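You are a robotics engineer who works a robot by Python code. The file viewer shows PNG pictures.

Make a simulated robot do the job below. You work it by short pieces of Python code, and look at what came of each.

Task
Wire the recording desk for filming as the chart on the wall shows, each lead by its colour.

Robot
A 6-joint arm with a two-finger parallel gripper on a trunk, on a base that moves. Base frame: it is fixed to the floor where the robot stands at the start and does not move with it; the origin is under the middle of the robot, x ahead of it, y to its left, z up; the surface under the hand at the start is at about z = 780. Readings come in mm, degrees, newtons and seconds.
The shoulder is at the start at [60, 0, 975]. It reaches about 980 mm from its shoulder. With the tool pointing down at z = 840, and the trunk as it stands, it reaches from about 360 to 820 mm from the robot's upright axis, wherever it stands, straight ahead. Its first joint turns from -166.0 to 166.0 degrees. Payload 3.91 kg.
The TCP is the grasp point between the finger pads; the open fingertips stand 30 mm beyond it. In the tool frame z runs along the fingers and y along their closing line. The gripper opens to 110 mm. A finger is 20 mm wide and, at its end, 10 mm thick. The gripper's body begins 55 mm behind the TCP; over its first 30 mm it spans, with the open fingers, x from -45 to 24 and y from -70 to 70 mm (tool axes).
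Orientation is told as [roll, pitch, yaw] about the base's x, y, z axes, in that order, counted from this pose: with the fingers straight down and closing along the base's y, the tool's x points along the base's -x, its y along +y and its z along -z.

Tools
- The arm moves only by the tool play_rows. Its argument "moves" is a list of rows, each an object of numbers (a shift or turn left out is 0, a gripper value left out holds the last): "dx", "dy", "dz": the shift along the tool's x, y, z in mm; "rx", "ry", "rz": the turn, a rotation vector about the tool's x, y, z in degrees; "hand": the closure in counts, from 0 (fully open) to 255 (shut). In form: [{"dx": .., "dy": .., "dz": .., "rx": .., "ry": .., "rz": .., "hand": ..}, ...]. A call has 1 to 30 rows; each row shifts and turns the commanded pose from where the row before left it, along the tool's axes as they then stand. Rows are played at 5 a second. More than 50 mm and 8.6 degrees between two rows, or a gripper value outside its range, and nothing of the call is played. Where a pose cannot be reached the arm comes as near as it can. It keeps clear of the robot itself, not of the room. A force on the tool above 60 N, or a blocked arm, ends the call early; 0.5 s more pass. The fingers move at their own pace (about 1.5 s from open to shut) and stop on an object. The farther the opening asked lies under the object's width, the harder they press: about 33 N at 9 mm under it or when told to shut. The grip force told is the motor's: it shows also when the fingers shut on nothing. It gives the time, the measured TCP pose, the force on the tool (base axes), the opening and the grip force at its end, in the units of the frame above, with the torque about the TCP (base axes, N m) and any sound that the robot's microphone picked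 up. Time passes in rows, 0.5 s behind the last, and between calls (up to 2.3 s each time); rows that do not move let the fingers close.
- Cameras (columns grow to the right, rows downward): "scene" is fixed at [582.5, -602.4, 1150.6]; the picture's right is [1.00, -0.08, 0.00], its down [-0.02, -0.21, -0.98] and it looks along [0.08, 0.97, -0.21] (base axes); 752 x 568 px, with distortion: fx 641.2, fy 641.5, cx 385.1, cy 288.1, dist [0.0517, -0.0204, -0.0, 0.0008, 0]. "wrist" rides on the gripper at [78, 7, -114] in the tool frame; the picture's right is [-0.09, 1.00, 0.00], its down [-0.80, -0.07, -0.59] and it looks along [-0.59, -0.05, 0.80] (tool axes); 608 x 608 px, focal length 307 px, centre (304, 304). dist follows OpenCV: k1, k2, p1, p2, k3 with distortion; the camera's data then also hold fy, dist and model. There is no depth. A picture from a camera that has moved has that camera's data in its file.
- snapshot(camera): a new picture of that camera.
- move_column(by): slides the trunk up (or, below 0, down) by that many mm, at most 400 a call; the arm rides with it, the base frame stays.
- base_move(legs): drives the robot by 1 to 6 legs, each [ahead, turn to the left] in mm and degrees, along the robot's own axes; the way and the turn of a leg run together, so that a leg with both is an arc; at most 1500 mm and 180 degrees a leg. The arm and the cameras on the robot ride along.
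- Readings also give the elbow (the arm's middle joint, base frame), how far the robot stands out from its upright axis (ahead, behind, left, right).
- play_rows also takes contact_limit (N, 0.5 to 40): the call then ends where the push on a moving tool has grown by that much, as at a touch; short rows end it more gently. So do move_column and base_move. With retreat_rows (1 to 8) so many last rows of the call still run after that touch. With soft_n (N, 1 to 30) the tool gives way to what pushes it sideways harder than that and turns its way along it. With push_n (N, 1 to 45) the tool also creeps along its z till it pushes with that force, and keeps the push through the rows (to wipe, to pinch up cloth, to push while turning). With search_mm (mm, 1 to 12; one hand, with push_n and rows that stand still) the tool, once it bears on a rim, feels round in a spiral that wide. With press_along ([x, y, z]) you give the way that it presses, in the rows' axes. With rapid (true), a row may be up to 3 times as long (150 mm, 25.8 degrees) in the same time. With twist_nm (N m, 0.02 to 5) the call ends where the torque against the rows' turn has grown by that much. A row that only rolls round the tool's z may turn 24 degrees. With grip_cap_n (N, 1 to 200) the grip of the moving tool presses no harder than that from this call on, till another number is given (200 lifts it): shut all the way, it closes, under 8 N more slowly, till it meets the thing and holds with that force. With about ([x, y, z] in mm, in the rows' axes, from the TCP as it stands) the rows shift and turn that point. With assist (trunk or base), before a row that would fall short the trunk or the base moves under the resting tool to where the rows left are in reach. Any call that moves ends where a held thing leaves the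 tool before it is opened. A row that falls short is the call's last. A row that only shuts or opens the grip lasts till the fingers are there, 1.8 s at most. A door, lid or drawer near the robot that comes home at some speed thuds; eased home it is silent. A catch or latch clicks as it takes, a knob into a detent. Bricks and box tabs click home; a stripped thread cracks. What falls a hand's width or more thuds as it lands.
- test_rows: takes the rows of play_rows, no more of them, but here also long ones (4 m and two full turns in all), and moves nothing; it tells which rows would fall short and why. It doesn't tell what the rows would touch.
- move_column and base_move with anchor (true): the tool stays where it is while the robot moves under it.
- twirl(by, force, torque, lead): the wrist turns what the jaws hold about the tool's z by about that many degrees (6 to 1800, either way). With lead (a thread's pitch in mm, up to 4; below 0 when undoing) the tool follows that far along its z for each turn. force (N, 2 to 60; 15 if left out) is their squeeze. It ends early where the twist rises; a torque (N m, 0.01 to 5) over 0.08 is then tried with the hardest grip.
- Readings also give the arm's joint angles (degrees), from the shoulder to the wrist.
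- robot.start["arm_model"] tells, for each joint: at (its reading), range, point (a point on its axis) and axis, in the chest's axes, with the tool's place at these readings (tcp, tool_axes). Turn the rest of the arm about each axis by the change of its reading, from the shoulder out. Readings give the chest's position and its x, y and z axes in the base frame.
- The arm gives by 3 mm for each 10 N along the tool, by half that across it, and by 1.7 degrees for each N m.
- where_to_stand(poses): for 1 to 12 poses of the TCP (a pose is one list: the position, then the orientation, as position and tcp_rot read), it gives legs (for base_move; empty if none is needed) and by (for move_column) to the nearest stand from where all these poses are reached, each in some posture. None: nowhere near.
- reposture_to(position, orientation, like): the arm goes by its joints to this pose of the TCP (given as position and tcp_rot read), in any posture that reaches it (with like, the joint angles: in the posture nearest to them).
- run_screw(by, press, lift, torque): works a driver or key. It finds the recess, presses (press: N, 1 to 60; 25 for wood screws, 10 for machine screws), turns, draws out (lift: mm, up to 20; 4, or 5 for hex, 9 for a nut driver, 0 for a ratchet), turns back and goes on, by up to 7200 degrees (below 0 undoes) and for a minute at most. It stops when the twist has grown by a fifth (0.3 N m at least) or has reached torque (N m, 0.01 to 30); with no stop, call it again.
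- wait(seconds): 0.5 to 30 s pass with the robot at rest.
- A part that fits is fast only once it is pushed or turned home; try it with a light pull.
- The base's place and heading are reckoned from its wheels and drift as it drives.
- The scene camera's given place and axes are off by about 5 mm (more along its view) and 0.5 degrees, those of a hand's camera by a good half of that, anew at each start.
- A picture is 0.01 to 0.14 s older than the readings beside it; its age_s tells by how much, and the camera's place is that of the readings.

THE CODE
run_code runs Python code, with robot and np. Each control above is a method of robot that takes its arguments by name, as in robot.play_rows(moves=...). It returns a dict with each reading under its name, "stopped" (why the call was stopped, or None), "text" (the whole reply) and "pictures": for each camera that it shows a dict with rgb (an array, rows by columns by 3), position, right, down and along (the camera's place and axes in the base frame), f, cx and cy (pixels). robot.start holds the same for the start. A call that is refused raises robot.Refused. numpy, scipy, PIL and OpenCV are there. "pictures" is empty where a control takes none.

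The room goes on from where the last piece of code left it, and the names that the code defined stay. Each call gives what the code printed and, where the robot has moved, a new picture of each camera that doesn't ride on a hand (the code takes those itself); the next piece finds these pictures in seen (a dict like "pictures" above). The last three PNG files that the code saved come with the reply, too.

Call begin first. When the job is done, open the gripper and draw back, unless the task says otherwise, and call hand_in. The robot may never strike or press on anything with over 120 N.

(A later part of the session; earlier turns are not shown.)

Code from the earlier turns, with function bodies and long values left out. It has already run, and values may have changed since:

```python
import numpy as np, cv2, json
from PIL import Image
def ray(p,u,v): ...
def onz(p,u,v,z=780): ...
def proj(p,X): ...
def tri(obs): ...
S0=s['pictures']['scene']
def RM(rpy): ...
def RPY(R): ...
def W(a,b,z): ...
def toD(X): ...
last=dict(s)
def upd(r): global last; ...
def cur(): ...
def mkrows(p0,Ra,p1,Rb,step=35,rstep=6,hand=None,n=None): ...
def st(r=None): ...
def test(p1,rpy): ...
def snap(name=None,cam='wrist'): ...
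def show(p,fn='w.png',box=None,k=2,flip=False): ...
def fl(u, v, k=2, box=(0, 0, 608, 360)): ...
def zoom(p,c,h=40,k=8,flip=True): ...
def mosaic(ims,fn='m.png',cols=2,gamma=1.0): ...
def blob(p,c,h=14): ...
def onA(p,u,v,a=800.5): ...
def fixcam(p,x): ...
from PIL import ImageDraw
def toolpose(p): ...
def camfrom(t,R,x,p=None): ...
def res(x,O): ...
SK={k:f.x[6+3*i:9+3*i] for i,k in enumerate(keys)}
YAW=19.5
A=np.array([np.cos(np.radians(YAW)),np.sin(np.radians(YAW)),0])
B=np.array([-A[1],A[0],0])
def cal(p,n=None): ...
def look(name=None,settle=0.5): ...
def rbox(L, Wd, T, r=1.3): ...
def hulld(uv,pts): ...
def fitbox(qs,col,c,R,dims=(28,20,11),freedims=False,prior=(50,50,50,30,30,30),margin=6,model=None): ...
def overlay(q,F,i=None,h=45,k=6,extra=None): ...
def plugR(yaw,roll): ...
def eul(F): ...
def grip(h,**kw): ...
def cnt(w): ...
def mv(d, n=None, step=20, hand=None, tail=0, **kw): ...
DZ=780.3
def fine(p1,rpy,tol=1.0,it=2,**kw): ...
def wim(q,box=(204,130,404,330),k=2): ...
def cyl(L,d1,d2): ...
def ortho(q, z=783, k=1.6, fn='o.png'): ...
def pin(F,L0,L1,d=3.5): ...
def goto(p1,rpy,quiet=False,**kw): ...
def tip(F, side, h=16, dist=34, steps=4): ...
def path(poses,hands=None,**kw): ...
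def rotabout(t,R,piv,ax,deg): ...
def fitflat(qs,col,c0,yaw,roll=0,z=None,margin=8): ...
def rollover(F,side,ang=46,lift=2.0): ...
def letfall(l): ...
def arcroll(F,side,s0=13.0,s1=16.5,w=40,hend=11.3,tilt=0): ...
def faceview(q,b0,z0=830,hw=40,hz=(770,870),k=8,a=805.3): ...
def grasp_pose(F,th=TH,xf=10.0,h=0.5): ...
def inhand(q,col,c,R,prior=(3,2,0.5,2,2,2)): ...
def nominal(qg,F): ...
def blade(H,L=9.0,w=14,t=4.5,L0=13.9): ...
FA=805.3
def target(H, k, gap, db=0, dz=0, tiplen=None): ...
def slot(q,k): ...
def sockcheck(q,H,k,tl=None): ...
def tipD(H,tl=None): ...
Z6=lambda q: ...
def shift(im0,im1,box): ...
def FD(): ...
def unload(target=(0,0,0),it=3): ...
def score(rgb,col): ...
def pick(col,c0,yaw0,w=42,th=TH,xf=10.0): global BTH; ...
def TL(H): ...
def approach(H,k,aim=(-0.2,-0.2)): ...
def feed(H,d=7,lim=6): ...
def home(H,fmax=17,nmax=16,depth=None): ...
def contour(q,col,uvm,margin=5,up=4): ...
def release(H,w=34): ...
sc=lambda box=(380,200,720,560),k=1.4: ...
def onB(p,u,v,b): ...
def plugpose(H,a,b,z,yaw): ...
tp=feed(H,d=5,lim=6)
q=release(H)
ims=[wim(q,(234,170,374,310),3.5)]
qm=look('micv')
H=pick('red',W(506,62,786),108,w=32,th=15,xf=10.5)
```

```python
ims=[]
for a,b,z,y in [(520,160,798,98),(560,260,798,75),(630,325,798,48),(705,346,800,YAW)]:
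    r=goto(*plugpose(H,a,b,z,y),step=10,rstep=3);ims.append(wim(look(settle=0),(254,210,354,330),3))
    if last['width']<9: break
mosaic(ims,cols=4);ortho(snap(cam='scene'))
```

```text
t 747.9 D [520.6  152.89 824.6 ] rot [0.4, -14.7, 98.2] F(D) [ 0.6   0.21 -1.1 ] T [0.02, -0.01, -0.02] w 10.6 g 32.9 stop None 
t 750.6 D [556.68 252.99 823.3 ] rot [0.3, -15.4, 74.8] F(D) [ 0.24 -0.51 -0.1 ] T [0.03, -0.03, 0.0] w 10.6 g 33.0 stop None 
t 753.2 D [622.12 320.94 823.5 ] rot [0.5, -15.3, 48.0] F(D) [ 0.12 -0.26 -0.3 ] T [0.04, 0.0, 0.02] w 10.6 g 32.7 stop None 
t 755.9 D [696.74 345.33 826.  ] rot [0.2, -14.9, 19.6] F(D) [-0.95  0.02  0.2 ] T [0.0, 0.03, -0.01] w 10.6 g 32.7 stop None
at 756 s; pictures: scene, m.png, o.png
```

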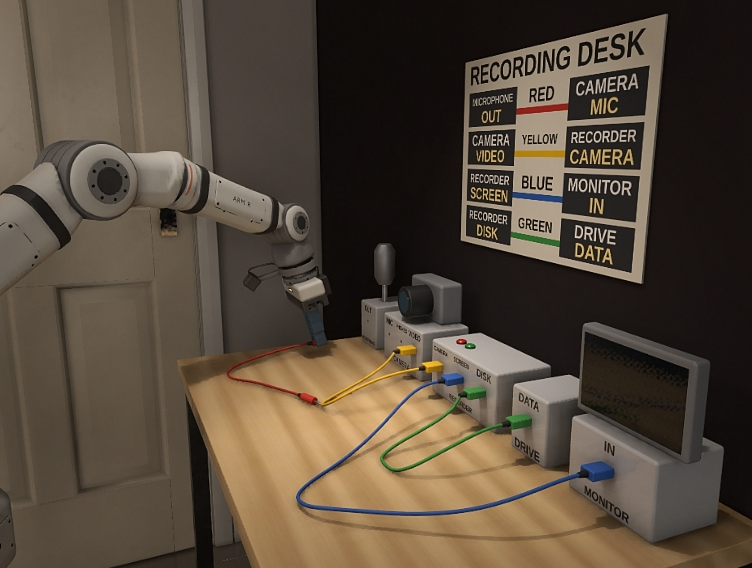

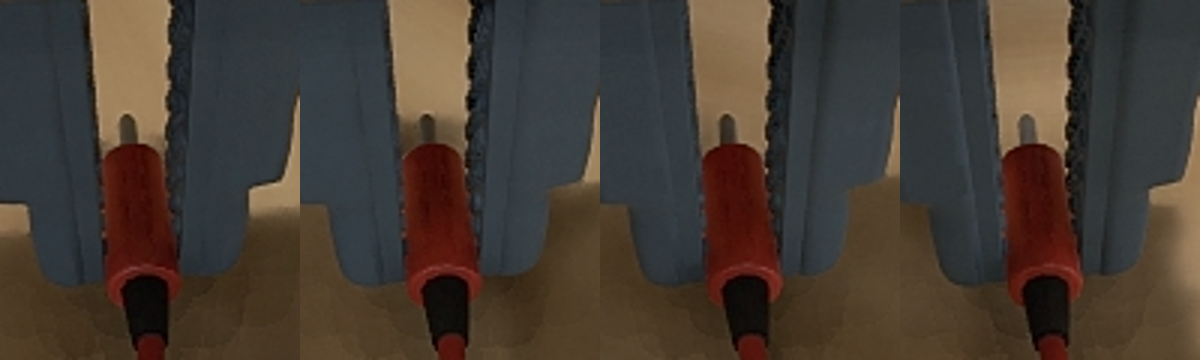

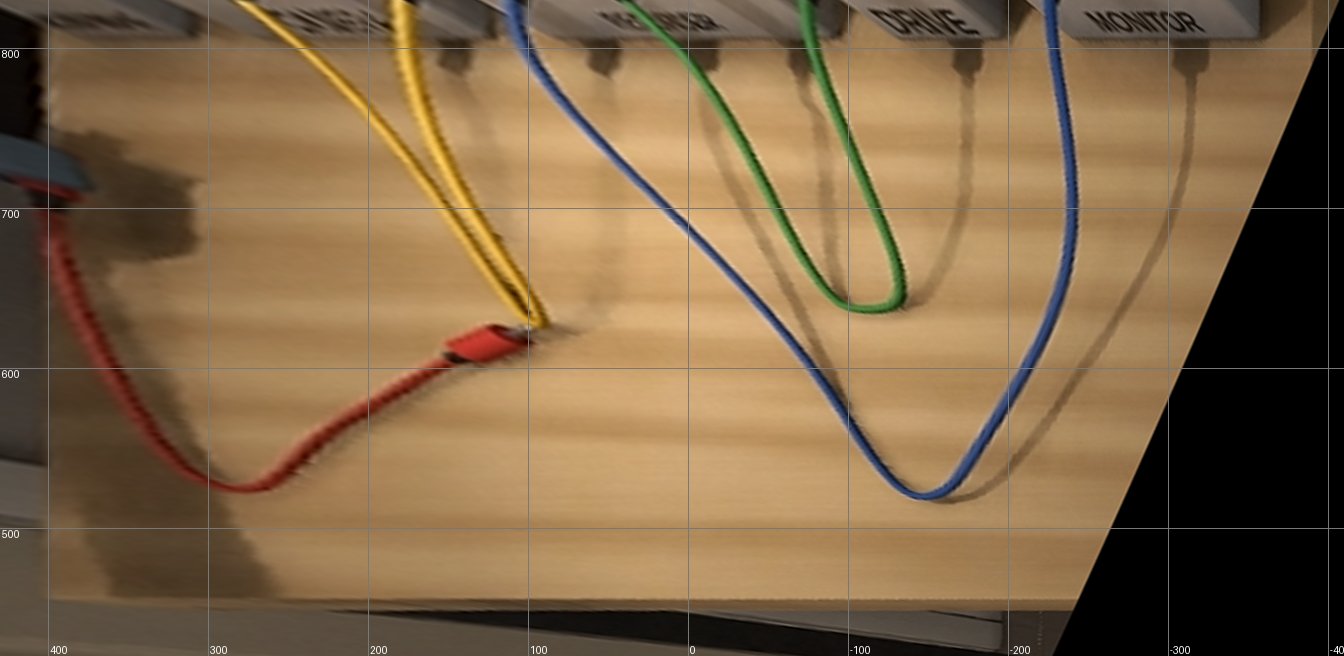

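```python
t,R=target(H,'out',35,tiplen=27.2)
goto(t,R,step=8,rstep=4)
ims=approach(H,'out',aim=(0.1,0.1));feed(H,lim=4);ims.append(Z6(look()));mosaic(ims,cols=3)
```

```text
t 760.6 D [737.7  347.48 854.4 ] rot [0.4, -15.5, 19.6] F(D) [-0.29 -0.53 -0.3 ] T [0.0, 0.02, 0.01] w 10.6 g 33.4 stop None 
t 763.6 D [758.39 345.99 857.5 ] rot [0.5, -15.2, 19.9] F(D) [-0.39 -0.5  -0.1 ] T [0.01, 0.0, -0.01] w 10.6 g 33.1 stop None 
seen socket [805.3  346.1  830.35] [4.9 4.3] map [805.71 346.79 830.5 ] tip-socket [-12.65   1.18   1.08]
seen socket [805.3  346.08 830.1 ] [4.7 4.8] map [805.71 346.79 830.5 ] tip-socket [-12.96   0.12   0.02]
tip [804.6  345.7  830.21]
t 768.9 D [773.18 344.89 856.2 ] rot [0.6, -15.2, 19.9] F(D) [-0.73  0.05  1.3 ] T [0.03, 0.02, 0.02] w 10.6 g 33.0 stop stopped in row 5: the force on the tool changed by as much as was asked; the commanded pose now lies on the row's line, as far along as the tool got 
tip [807.5  346.42 831.36]
at 769 s; pictures: scene, m.png
```

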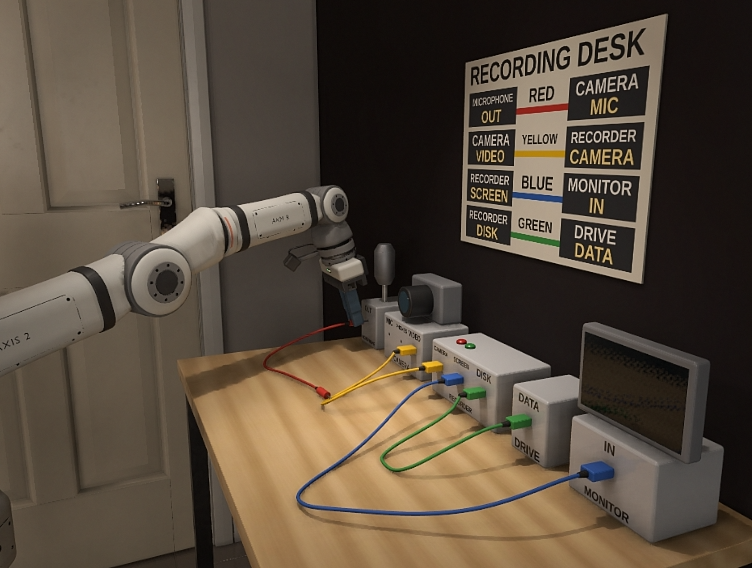

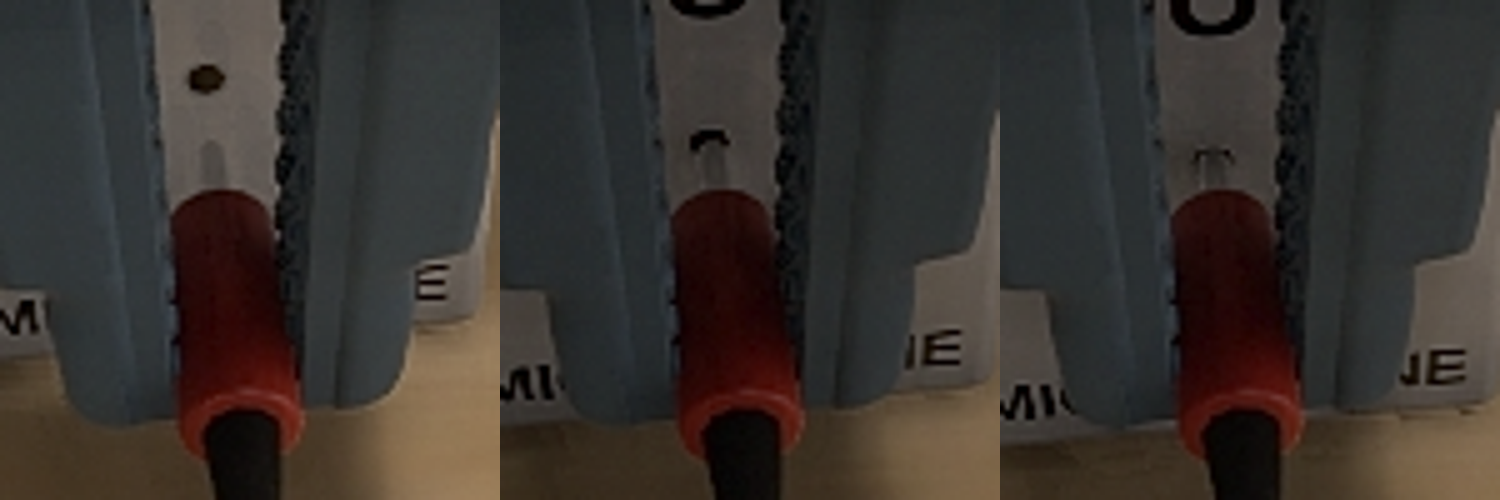

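```python
print(last['joint angles'],last['trunk travel left (down, up)'],last['elbow'])
p0,R=cur()
for d in (12,18,25): print(d,robot.test_rows(moves=mkrows(p0,R,p0+A*d,R,3))['text'])
```

```text
[-48.3, 70.9, 0.0, 13.3, -6.8, 82.0, 28.5] [-310.0, 300.0] [320.7, 291.7, 978.9]
12 would fall short: row 2, 5 (row 2: the arm is stretched; short by 5.0 mm and 0.0 degrees; the last pose is in reach with the trunk moved by 50.0 mm; with assist the robot looks for a place from which the rows are in reach)
18 would fall short: row 3, 5 (row 3: the arm is stretched; short by 5.0 mm and 0.0 degrees; the last pose is in reach with the trunk moved by 100.0 mm; with assist the robot looks for a place from which the rows are in reach)
25 would fall short: row 3, 6, 8 (row 3: the arm is stretched; short by 5.0 mm and 0.0 degrees; no clear posture reaches the last pose from here; it does with the base 100.0 mm ahead and 0.0 to the left and the trunk moved by 150.0; it does with the tool turned by [26.0, -13.0, 5.0] degrees about the base axes; with assist the robot looks for a place from which the rows are in reach)
at 769 s; pictures: scene
```

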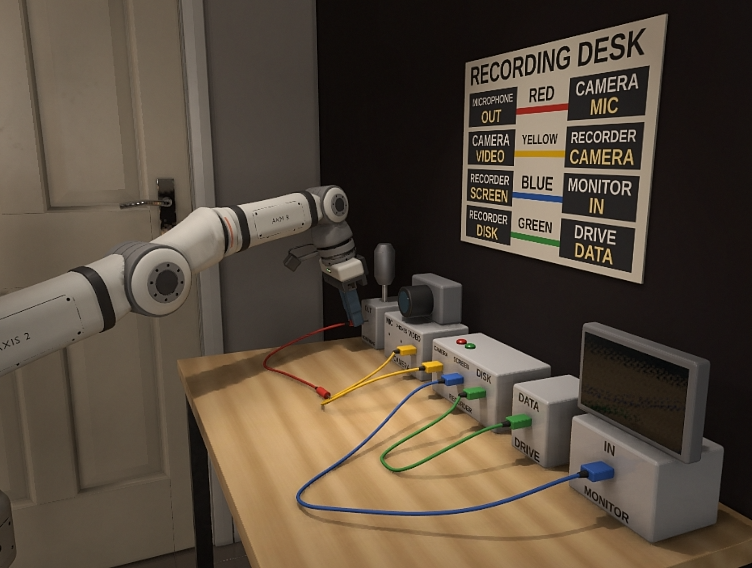

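```python
mv(-A*8,step=2);mv(-A*45,step=8);st()
r=upd(robot.move_column(by=70,anchor=True));st()
r=upd(robot.base_move(legs=[[60,0]],anchor=True,contact_limit=10));st();print(r['text'])
t,R=target(H,'out',-25,tiplen=27.2);print(test(t,RPY(R)))
q=look();print(slot(q,'out'),toD(SK['out']));mosaic([wim(q,(204,180,404,330),4)],cols=1)
```

```text
t 772.3 D [720.47 346.16 855.1 ] rot [0.4, -15.2, 19.9] F(D) [-0.79 -0.14  0.5 ] T [0.05, 0.01, 0.0] w 10.6 g 33.1 stop None 
t 774.1 D [720.16 346.48 855.5 ] rot [0.4, -15.2, 19.9] F(D) [-0.52 -0.56 -0.4 ] T [-0.01, -0.05, -0.01] w 10.6 g 33.4 stop None 
t 775.9 D [719.95 347.08 855.4 ] rot [0.5, -15.4, 19.9] F(D) [-0.08 -0.82 -0.4 ] T [-0.02, -0.01, -0.04] w 10.6 g 33.0 stop None 
time_s: 775.9
position: [562.8, 567.5, 855.4]
tcp_rot: [0.5, -15.4, 19.9]
wrist_force: [0.2, -0.8, -0.4]
ft_torque: [-0.02, -0.01, -0.04]
width: 10.6
grip_force: 33.0
joint angles: [-54.3, 48.8, 0.0, 68.0, -10.6, 50.7, 40.2]
elbow: [311.8, 264.4, 1187.3]
trunk travel left (down, up): [-377.0, 233.0]
robot x, y, heading: [62.0, 0.8, -0.0]
stands out: [535.0, 260.0, 622.0, 263.0]
chest position: [61.0, -0.2, 951.5]
chest axes: [[1.0, 0.0007, 0.0], [-0.0007, 1.0, 0.0], [0.0, 0.0, 1.0]]
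every row is in reach
(array([805.3 , 346.72, 827.57]), array([9.3, 1.7])) [805.71 346.79 830.5 ]
at 776 s; pictures: scene, m.png
```

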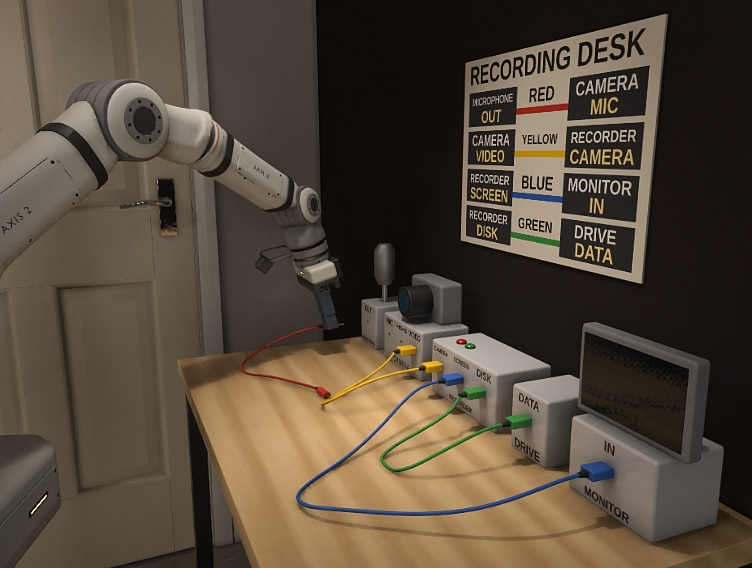

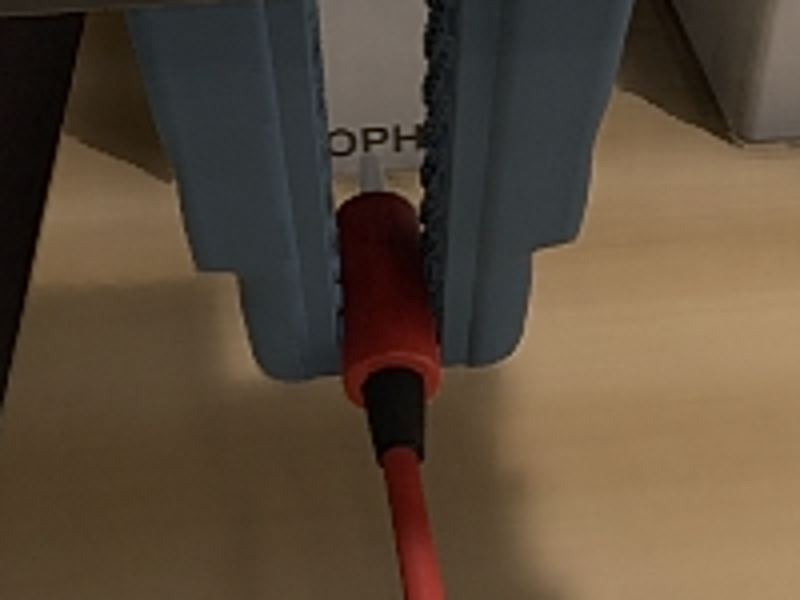

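```python
t,R=target(H,'out',18,tiplen=27.2);goto(t,R,step=8,quiet=True)
Xs=[]
for i in range(6):
    mv(A*(1.5 if i%2==0 else -1.0),n=1);q=look(settle=0);X,sz=slot(q,'out');Xs.append(X);print(X,sz)
m=np.mean(Xs,0);o=q['position'];dv=toD(SK['out']-o);da=(m[2]-830.35)*dv[0]/-dv[2];print(m,'face offset',da)
FA0=FA;SK0={k:v.copy() for k,v in SK.items()}
FA=FA0+da*0.8
for k in SK: SK[k]=SK0[k]+A*da*0.8+B*(m[1]-346.2)
ims=approach(H,'out',aim=(0.1,0.1));feed(H,lim=4);ims.append(Z6(look()));mosaic(ims,cols=3)
```

```text
[805.3  347.49 830.78] [4.6 4.4]
[805.3  346.77 831.27] [4.7 4.4]
[805.3  346.59 830.32] [4.6 4.5]
[805.3  347.05 830.4 ] [4.7 4.4]
[805.3  347.   830.45] [4.8 4.5]
[805.3  347.43 830.36] [4.7 4.3]
[805.3  347.06 830.6 ] face offset 0.32206472132566144
t 783.0 D [758.09 348.43 856.7 ] rot [0.5, -15.3, 19.4] F(D) [ 0.38 -0.13 -0.3 ] T [-0.02, -0.01, -0.02] w 10.6 g 32.9 stop None 
seen socket [805.56 346.91 829.77] [4.7 4.6] map [805.96 347.64 830.5 ] tip-socket [-13.16   1.48   1.26]
seen socket [805.56 346.84 830.16] [4.8 4.3] map [805.96 347.64 830.5 ] tip-socket [-12.54  -0.55  -0.04]
seen socket [805.56 346.83 830.17] [4.7 4.4] map [805.96 347.64 830.5 ] tip-socket [-12.54  -0.54  -0.06]
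tip [803.34 347.89 830.92]
t 790.9 D [776.35 345.46 856.5 ] rot [0.5, -15.4, 19.8] F(D) [1.62 0.38 0.8 ] T [0.02, -0.06, 0.0] w 10.6 g 32.7 stop stopped in row 10: the force on the tool changed by as much as was asked; the commanded pose now lies on the row's line, as far along as the tool got 
tip [810.46 346.71 831.46]
at 791 s; pictures: scene, m.png
```

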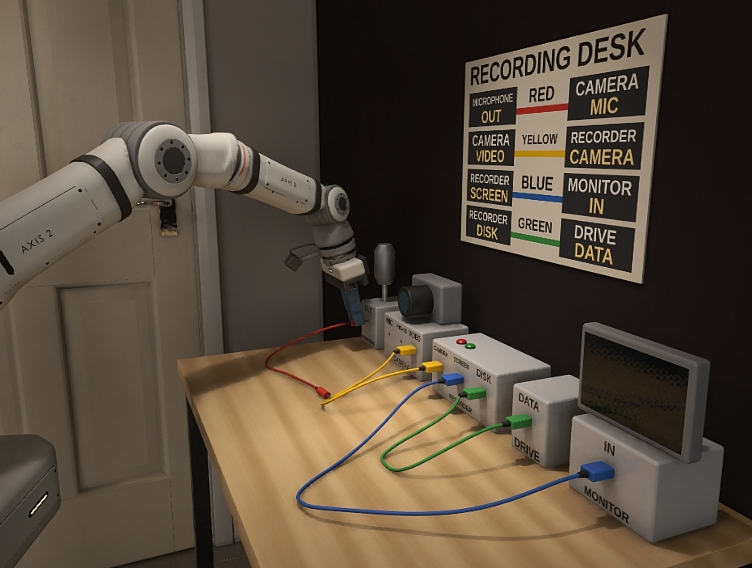

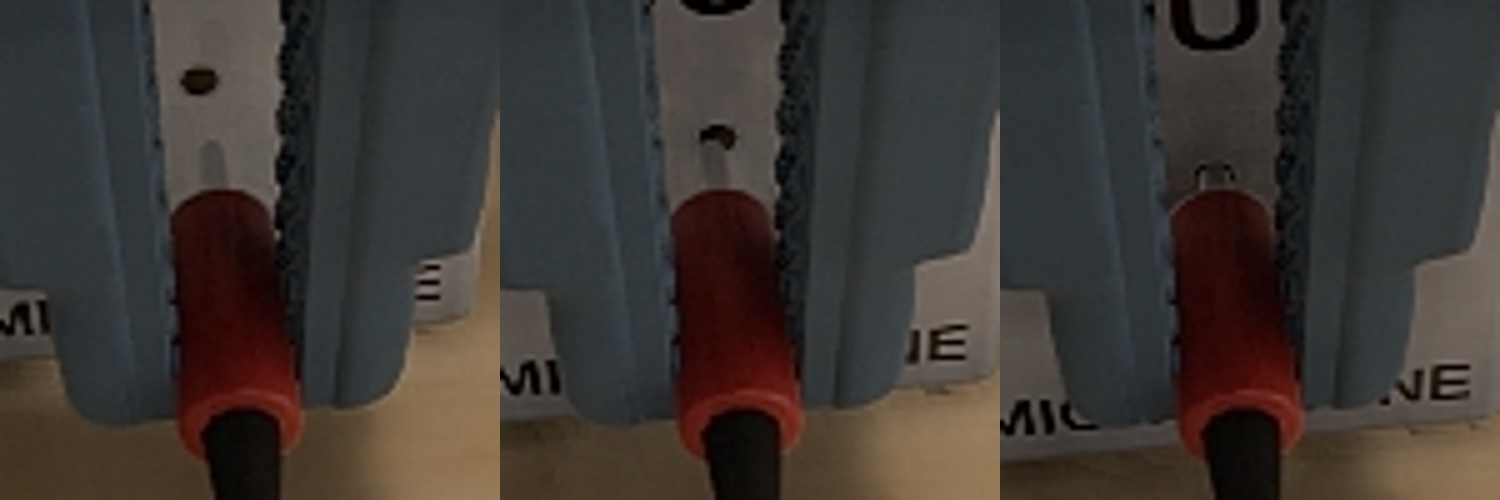

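```python
ims=[]
d=home(H,nmax=7,fmax=15);ims.append(Z6(look()));st()
if toD(last['wrist_force'])[0]>-14:
    d=home(H,nmax=9,fmax=16);ims.append(Z6(look()));st()
mosaic(ims)
```

```text
0 depth 5.2 F [-1.3  -1.87  2.3 ] [0.4, -15.2, 19.8]  
1 depth 5.2 F [-2.29 -2.27  1.3 ] [0.2, -15.3, 19.6]  
2 depth 4.8 F [-1.53 -2.53  1.4 ] [0.2, -15.2, 19.6]  
3 depth 5.7 F [-4.18 -2.23  0.9 ] [0.2, -15.2, 19.6]  
4 depth 6.7 F [-4.46 -1.81  0.8 ] [0.2, -15.1, 19.7]  
5 depth 7.2 F [-7.26 -2.84  1.  ] [0.2, -14.8, 19.6]  
6 depth 7.6 F [-8.13 -3.49  0.6 ] [0.1, -14.8, 19.7]  
t 795.8 D [779.04 347.06 856.6 ] rot [0.1, -14.8, 19.8] F(D) [-8.33 -4.05  0.4 ] T [-0.12, 0.14, -0.11] w 10.6 g 33.4 stop None 
0 depth 7.6 F [-8.15 -2.95  0.4 ] [0.1, -14.8, 19.8]  
1 depth 9.2 F [-10.84  -3.06   1.1 ] [0.1, -14.7, 19.8]  
2 depth 10.8 F [-7.37 -1.63  1.5 ] [0.2, -14.8, 19.8]  
3 depth 12.1 F [-7.25 -2.21  0.1 ] [0.2, -14.8, 19.7]  
4 depth 12.4 F [-8.98 -3.19  2.  ] [0.1, -14.7, 19.7]  
5 depth 12.5 F [-11.13  -3.27   1.7 ] [0.1, -14.7, 19.7]  
6 depth 13.0 F [-15.22  -5.54   1.8 ] [0.0, -14.5, 19.7]  
7 depth 13.0 F [-17.    -4.27   2.7 ] [0.0, -14.4, 19.7]  
t 800.7 D [783.82 347.38 856.6 ] rot [0.0, -14.4, 19.7] F(D) [-17.06  -4.14   3.8 ] T [-0.18, 0.21, -0.12] w 10.6 g 33.1 stop None
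at 801 s; pictures: scene, m.png
```

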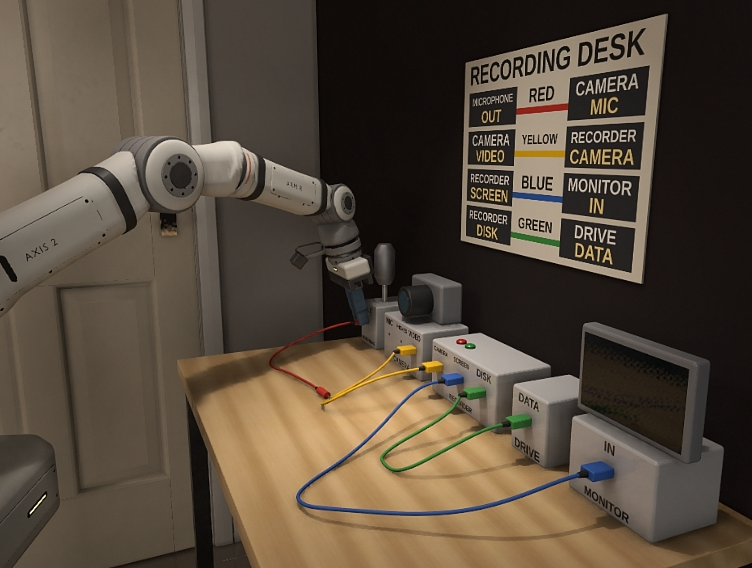

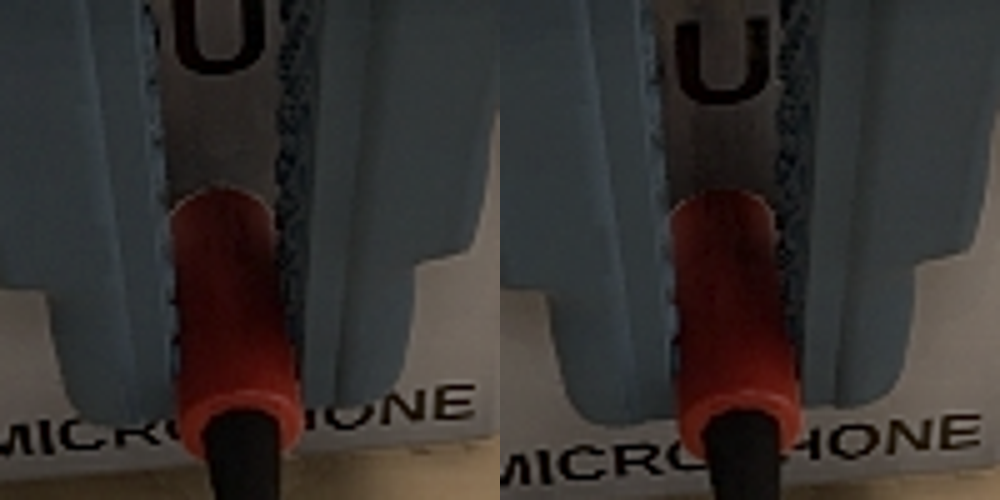

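```python
q=release(H,w=28);ims=[wim(q,(234,170,374,310),3.5)]
mv(W(-60,0,25))
goto(W(650,160,880),[0,-5,-30],quiet=True,hand=cnt(60));q=look('r1e')
mosaic(ims+[wim(q,(104,30,504,340),2)]);ortho(q,786)
```

```text
F [-0.6  -0.21  0.  ]
depth 12.8 pull [ 2.64  2.35 -0.9 ] 12.8
re-press [-17.55  -1.63   1.3 ] 12.7
F [-2.2   0.67 -1.  ]
t 816.9 D [773.99 347.79 884.2 ] rot [0.1, -15.5, 19.7] F(D) [-0.1  -0.28  0.4 ] T [-0.01, 0.03, 0.03] w 27.4 g 0.0 stop None
at 821 s; pictures: scene, m.png, o.png
```

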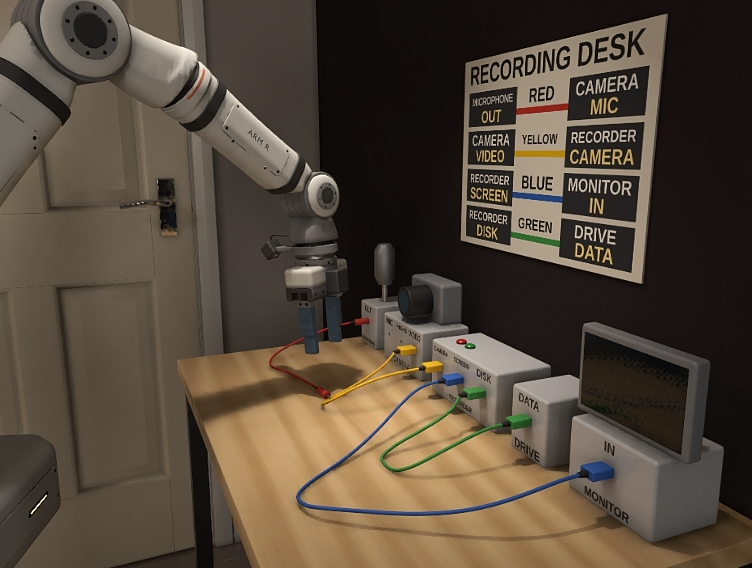

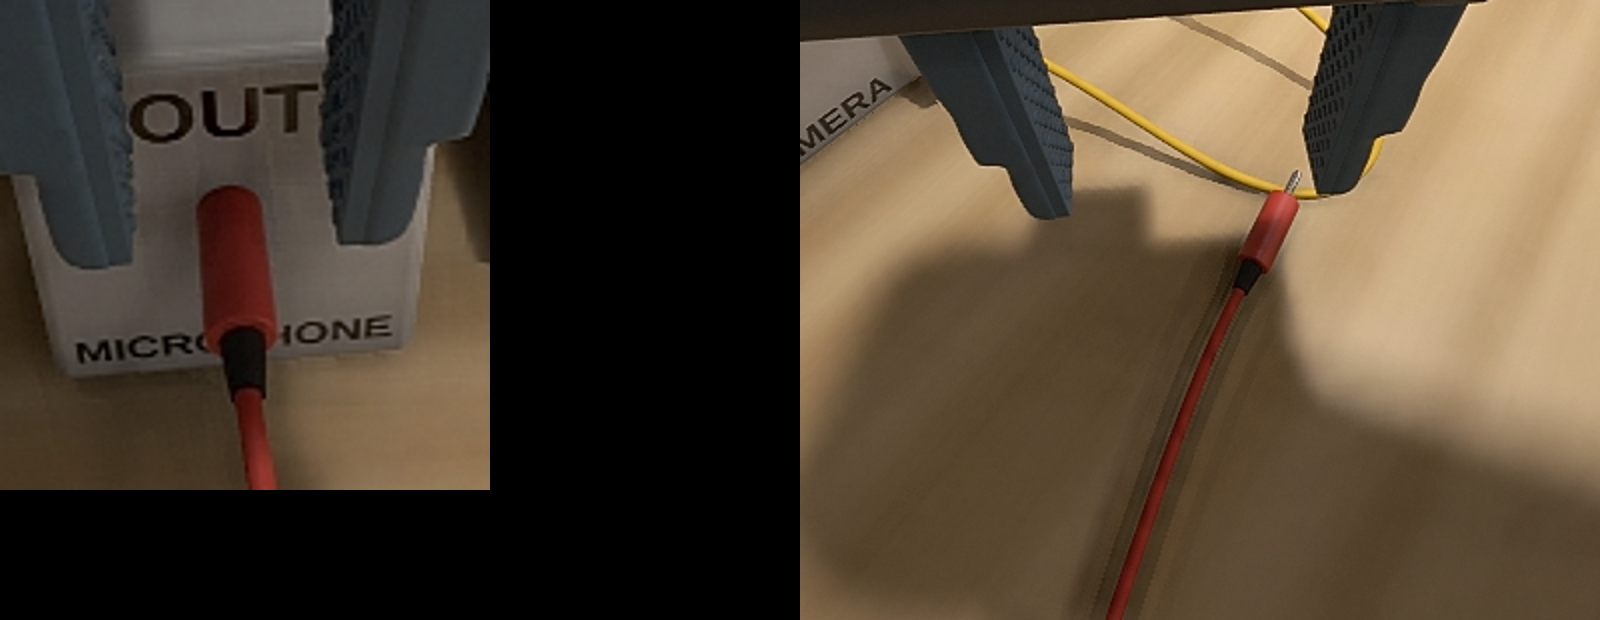

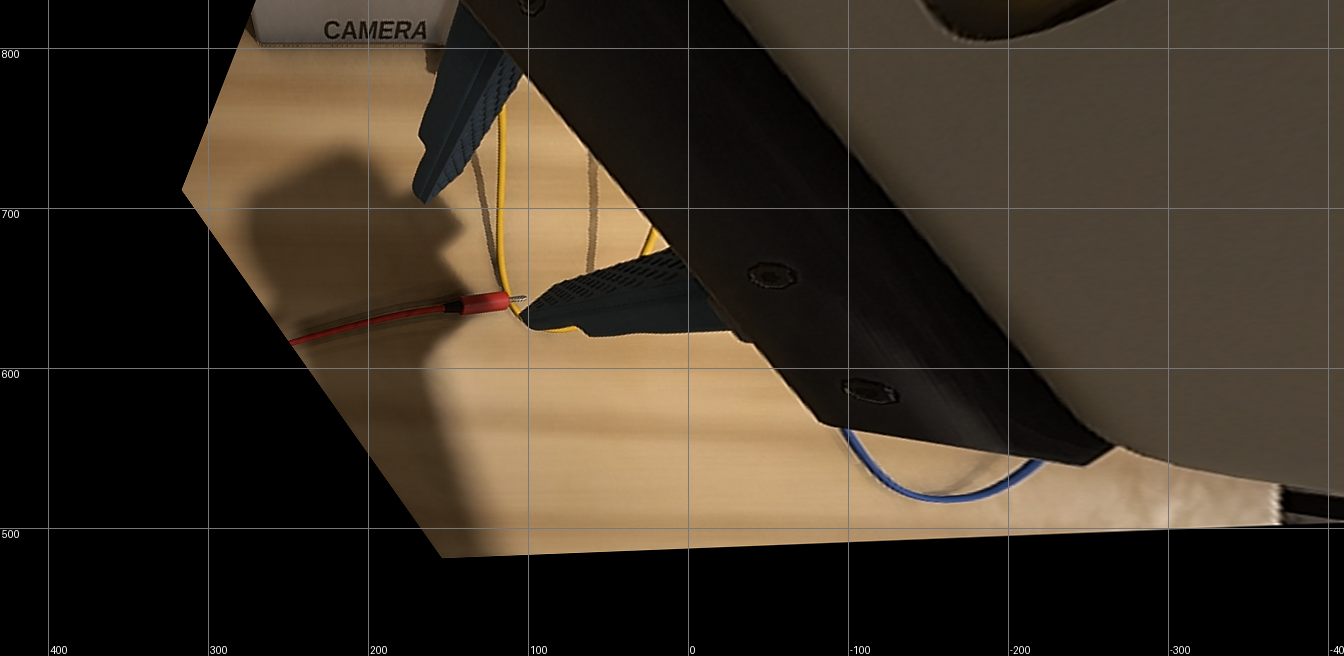

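```python
F=fitflat([q],'red',W(641,127,786),-63);print(toD(F['c']),eul(F),F['err'])
y=eul(F)[0];ax=F['R'][:,0];c=F['c']-ax*7
goto([c[0],c[1],842],[0,0,y],quiet=True,hand=cnt(26));q=look()
F=fitflat([q],'red',F['c'],y);print(toD(F['c']),eul(F),F['err'])
y=eul(F)[0];ax=F['R'][:,0];c=F['c']-ax*7
fine([c[0],c[1],DZ+30+12],[0,0,y]);ims=[wim(look())]
mv([0,0,-14],n=14,contact_limit=2.5);st();mv([0,0,0.5]);ims.append(wim(look()))
mosaic(ims)
```

```text
[640.63 129.08 787.1 ] [-62.85   0.     0.  ] 0.5938209139898589
[639.39 129.3  787.1 ] [-62.77   0.     0.  ] 0.48429478929404013
t 825.2 D [637.58 135.44 822.7 ] rot [-0.3, 0.0, -62.8] F(D) [-1.64  0.16 -1.2 ] T [-0.01, 0.03, -0.03] w 25.6 g 0.0 stop None 
t 829.4 D [639.17 135.73 810.  ] rot [-0.3, 0.0, -62.8] F(D) [-0.06  0.13  0.8 ] T [0.0, -0.03, 0.0] w 25.6 g 0.1 stop stopped in row 14: the force on the tool changed by as much as was asked; the commanded pose now lies on the row's line, as far along as the tool got
at 830 s; pictures: scene, m.png
```

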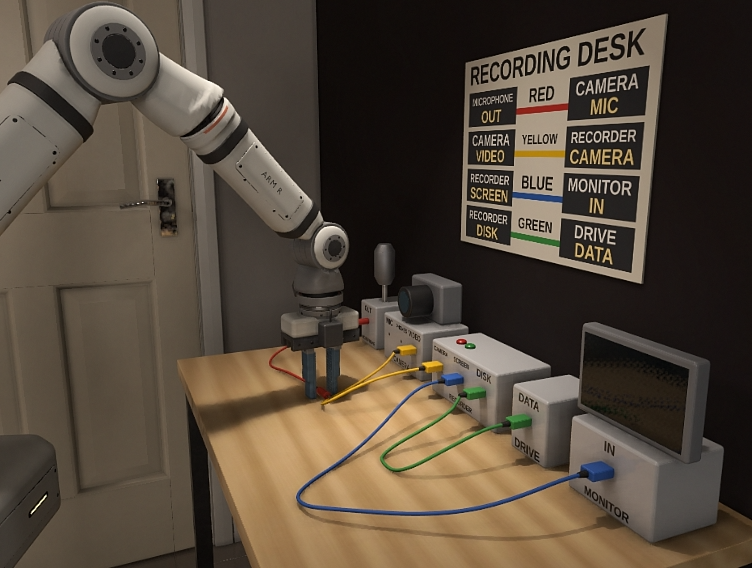

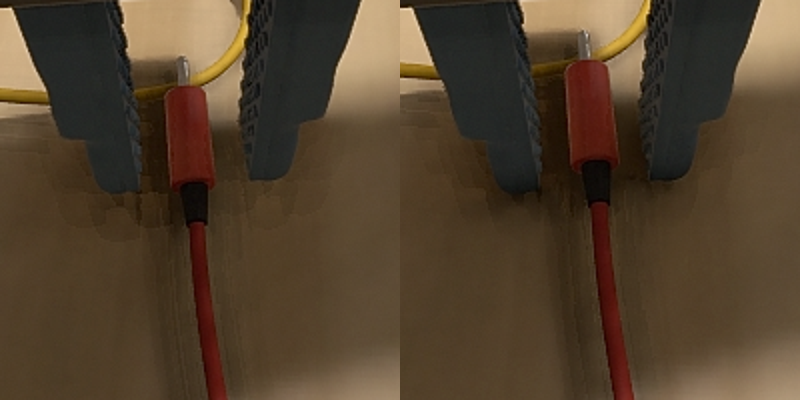

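```python
grip(255,grip_cap_n=200);st();mv([0,0,8])
for a,b,y in [(655,168,-65),(690,208,-35),(718,242,-5)]:
    goto(W(a,b,818),[0,0,y+YAW],step=8,rstep=3)
    if last['width']<9: break
mv([0,0,-10],n=10,contact_limit=2.5);st();mv([0,0,0.4])
grip(cnt(16));grip(cnt(32));mv([0,0,25]);q=look()
F=fitflat([q],'red',W(725,241,786),YAW-5);print(toD(F['c']),eul(F),F['err'])
mosaic([wim(q,(104,30,504,340),2)],'w.png',cols=1)
if F['err']<0.8: H=pick('red',F['c'],eul(F)[0],w=32,th=15,xf=10.0)
```

```text
t 831.0 D [639.01 135.89 810.9 ] rot [-0.3, 0.0, -62.8] F(D) [-0.28  0.1  -0.3 ] T [-0.02, 0.01, -0.02] w 10.5 g 32.4 stop None 
t 833.3 D [653.34 166.46 818.2 ] rot [0.1, 0.0, -45.3] F(D) [ 0.18 -0.38 -0.5 ] T [0.03, -0.03, 0.0] w 10.5 g 33.2 stop None 
t 835.8 D [688.67 209.01 817.9 ] rot [0.2, 0.1, -15.7] F(D) [ 0.09 -0.35  0.  ] T [-0.02, -0.02, 0.01] w 10.5 g 32.8 stop None 
t 838.3 D [719.42 241.93 817.2 ] rot [-0.1, 0.0, 14.6] F(D) [-0.83 -0.55 -0.2 ] T [0.01, 0.0, -0.02] w 10.5 g 32.6 stop None 
t 840.6 D [719.64 243.44 810.3 ] rot [-0.1, 0.0, 14.5] F(D) [-0.88  0.21  0.5 ] T [0.03, 0.02, 0.02] w 10.5 g 33.0 stop stopped in row 9: the force on the tool changed by as much as was asked; the commanded pose now lies on the row's line, as far along as the tool got 
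[729.85 241.26 787.1 ] [-20.48   0.     0.  ] 0.5673850311470119
far [729.14 241.31 787.1 ] [-18.39   0.     0.  ] 0.570723991928844
t 847.1 D [723.64 245.74 827.4 ] rot [-0.1, -15.1, -18.6] F(D) [ 0.1 -1.2  0.3] T [-0.03, 0.0, 0.03] w 31.4 g 0.1 stop None 
near [729.83 241.67 787.1 ] [-17.46   0.     0.  ] 0.6729936535107583
t 849.2 D [723.17 247.71 816.3 ] rot [-0.1, -15.1, -17.5] F(D) [ 0.34 -0.23 -0.1 ] T [0.0, 0.0, 0.03] w 31.4 g 0.1 stop None 
t 851.5 D [724.71 247.27 811.8 ] rot [-0.1, -15.0, -17.5] F(D) [0.02 0.95 1.1 ] T [0.0, 0.04, -0.04] w 31.4 g 0.0 stop stopped in row 9: the force on the tool changed by as much as was asked; the commanded pose now lies on the row's line, as far along as the tool got 
t 852.9 D [723.8 247.7 812. ] rot [-0.1, -15.1, -17.6] F(D) [-0.34  0.23  0.2 ] T [0.02, 0.01, 0.0] w 10.6 g 32.4 stop None 
in hand [ 2.37  0.01 -0.04  0.    0.02 -0.03] [-4.02  0.01 27.8 ] 0.8039938815596983
at 855 s; pictures: scene, w.png, m.png
```

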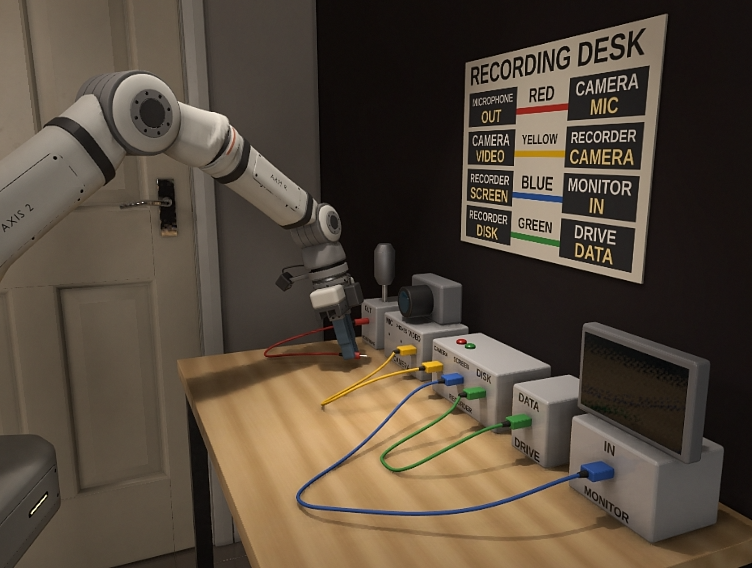

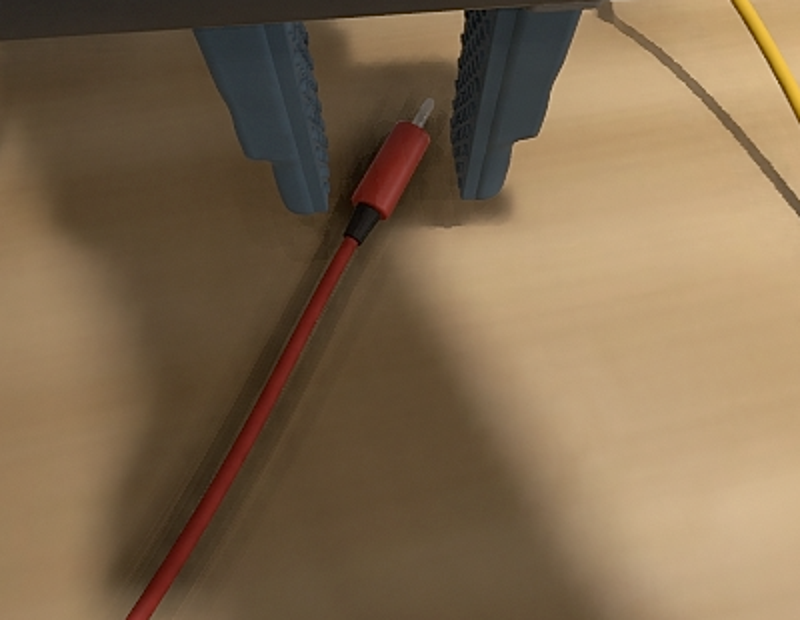

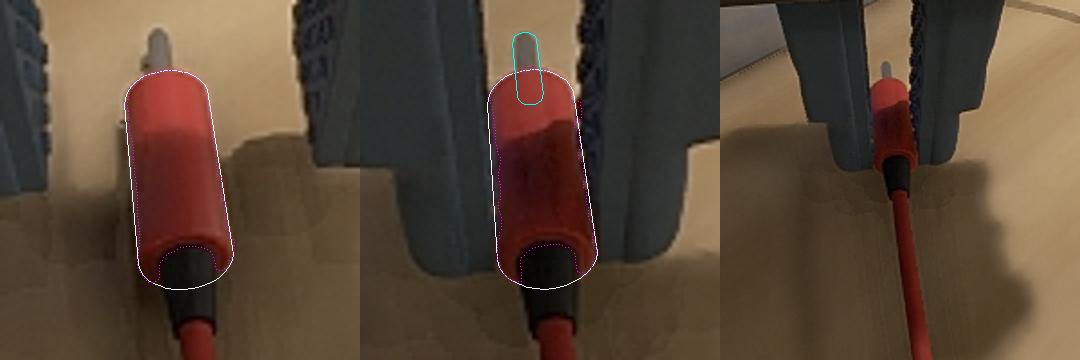

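```python
t,R=target(H,'mic',40,tiplen=27.2)
goto(t,R,step=8,rstep=3)
q=look();H2=inhand(q,'red',H['c'],H['R'],prior=(3,0.5,0.3,0.3,0.3,0.3));print('slip',H2['x'])
ims=approach(H,'mic',aim=(0.0,0.1));feed(H,lim=4);ims.append(Z6(look()));mosaic(ims,cols=3)
```

```text
t 857.5 D [726.25 246.83 856.7 ] rot [-0.2, -14.7, 19.6] F(D) [ 0.32  0.31 -0.6 ] T [0.01, 0.01, -0.02] w 10.6 g 32.5 stop None 
slip [ 0.32  0.01 -0.07  0.    0.03 -0.  ]
t 860.2 D [754.14 247.99 856.6 ] rot [-0.4, -14.7, 19.5] F(D) [-0.09  0.35 -0.8 ] T [-0.02, -0.03, 0.01] w 10.6 g 32.9 stop None 
seen socket [805.56 247.63 830.43] [4.8 4.6] map [805.75 247.33 830.66] tip-socket [-13.66   1.35   0.47]
seen socket [805.56 246.24 829.7 ] [4.6 4.5] map [805.75 247.33 830.66] tip-socket [-11.97  -0.03  -0.62]
seen socket [805.56 247.01 830.08] [4.7 4.4] map [805.75 247.33 830.66] tip-socket [-12.3    0.05   0.51]
tip [804.82 245.98 829.52]
t 867.9 D [772.59 247.08 856.5 ] rot [-0.4, -14.7, 19.5] F(D) [-1.61  0.25 -0.1 ] T [-0.01, 0.03, -0.02] w 10.6 g 32.6 stop stopped in row 10: the force on the tool changed by as much as was asked; the commanded pose now lies on the row's line, as far along as the tool got 
tip [810.17 246.73 829.94]
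at 868 s; pictures: scene, m.png
```

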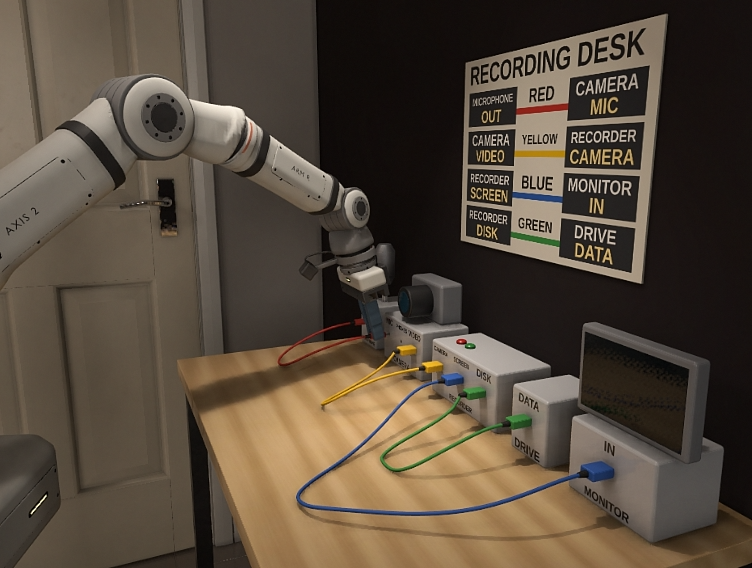

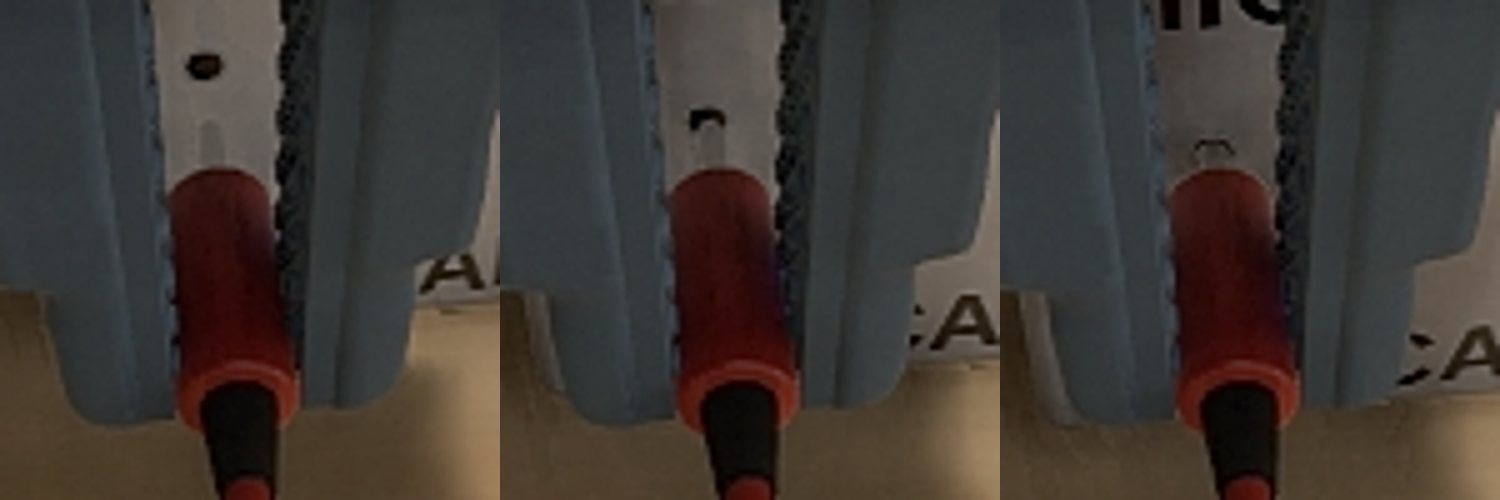

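```python
d=home(H,nmax=17,fmax=16);ims=[Z6(look())]
if d>11.8:
    q=release(H,w=28);ims.append(wim(q,(234,170,374,310),3.5))
mosaic(ims)
```

```text
0 depth 4.6 F [-2.25 -0.37  0.6 ] [-0.4, -14.6, 19.5]  
1 depth 6.6 F [-2.43 -1.16  0.6 ] [-0.4, -14.6, 19.5]  
2 depth 7.7 F [-2.48 -0.71 -0.8 ] [-0.2, -14.4, 19.6]  
3 depth 7.5 F [-4.65  0.05  0.4 ] [-0.2, -14.3, 19.6]  
4 depth 7.6 F [-5.25 -0.16  0.9 ] [-0.2, -14.3, 19.6]  
5 depth 8.7 F [-6.93 -0.09 -1.4 ] [-0.4, -14.0, 19.6]  
6 depth 8.9 F [-7.14  0.51 -2.  ] [-0.4, -13.9, 19.6]  
7 depth 8.7 F [-10.17  -0.85  -0.6 ] [-0.4, -14.0, 19.5]  
8 depth 9.1 F [-10.65  -1.32   0.9 ] [-0.4, -14.0, 19.5]  
9 depth 11.3 F [-7.33 -1.54 -1.8 ] [-0.4, -14.1, 19.5]  
10 depth 12.0 F [-8.62 -0.66 -1.7 ] [-0.4, -14.1, 19.5]  
11 depth 13.9 F [-7.47 -0.11 -0.4 ] [-0.3, -14.0, 19.6]  
12 depth 14.1 F [-11.26  -1.53  -0.4 ] [-0.5, -13.9, 19.6]  
13 depth 14.1 F [-13.78   0.64  -0.9 ] [-0.5, -13.8, 19.6]  
14 depth 14.4 F [-16.75   0.94  -1.3 ] [-0.4, -13.7, 19.7]  
F [-0.73  0.05  0.6 ]
depth 14.2 pull [ 2.83 -0.69  1.  ] 14.4
re-press [-13.72  -1.61  -0.8 ] 14.9
F [-3.31  0.85 -0.3 ]
t 892.5 D [771.42 245.58 884.4 ] rot [-0.5, -14.9, 19.1] F(D) [ 0.47 -0.17  0.8 ] T [0.0, -0.01, -0.02] w 27.9 g 0.0 stop None
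at 893 s; pictures: scene, m.png
```

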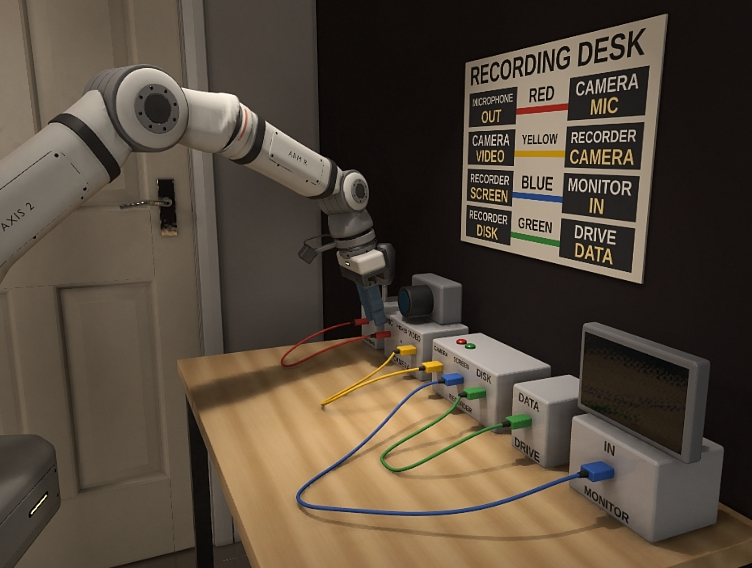

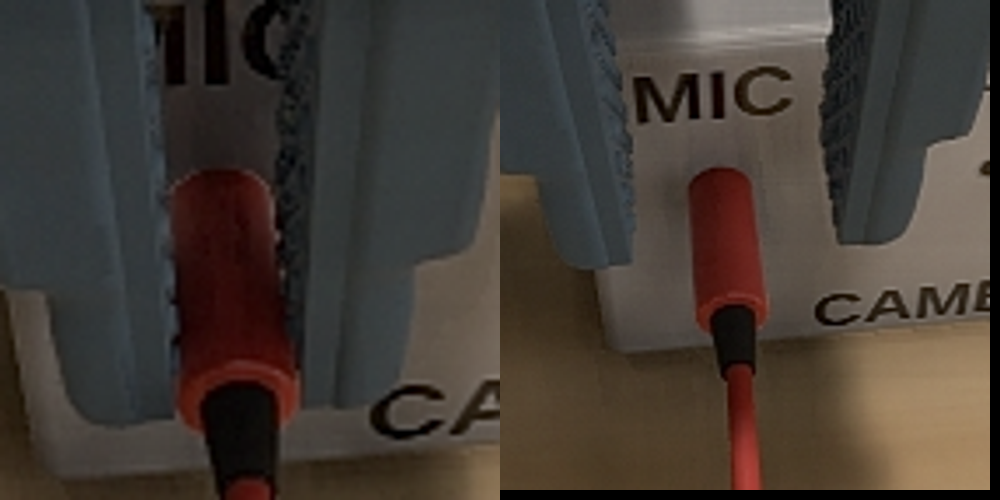

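```python
mv(W(-60,0,25));grip(cnt(0))
ims=[]
for b,ks in [(290,['out']),(190,['mic']),(90,['video']),(0,['rcam']),(-60,['rscr']),(-120,['rdisk']),(-220,['data']),(-340,['mon'])]:
    goto(W(722,b+35,895),[0,-15,YAW-88],quiet=True,step=18,rstep=5);q=look()
    for k in ks:
        im=zoom(q,proj(q,SK[k]-A*12)[0],36,6);ImageDraw.Draw(im).text((5,5),k,fill='white');ims.append(im)
st();mosaic(ims,cols=4,gamma=0.7)
```

```text
t 913.8 D [ 722.7  -306.31  893.3 ] rot [0.0, -14.4, -68.6] F(D) [-0.75  0.27  0.3 ] T [0.01, 0.0, 0.01] w 0.1 g 25.3 stop None
at 914 s; pictures: scene, m.png
```

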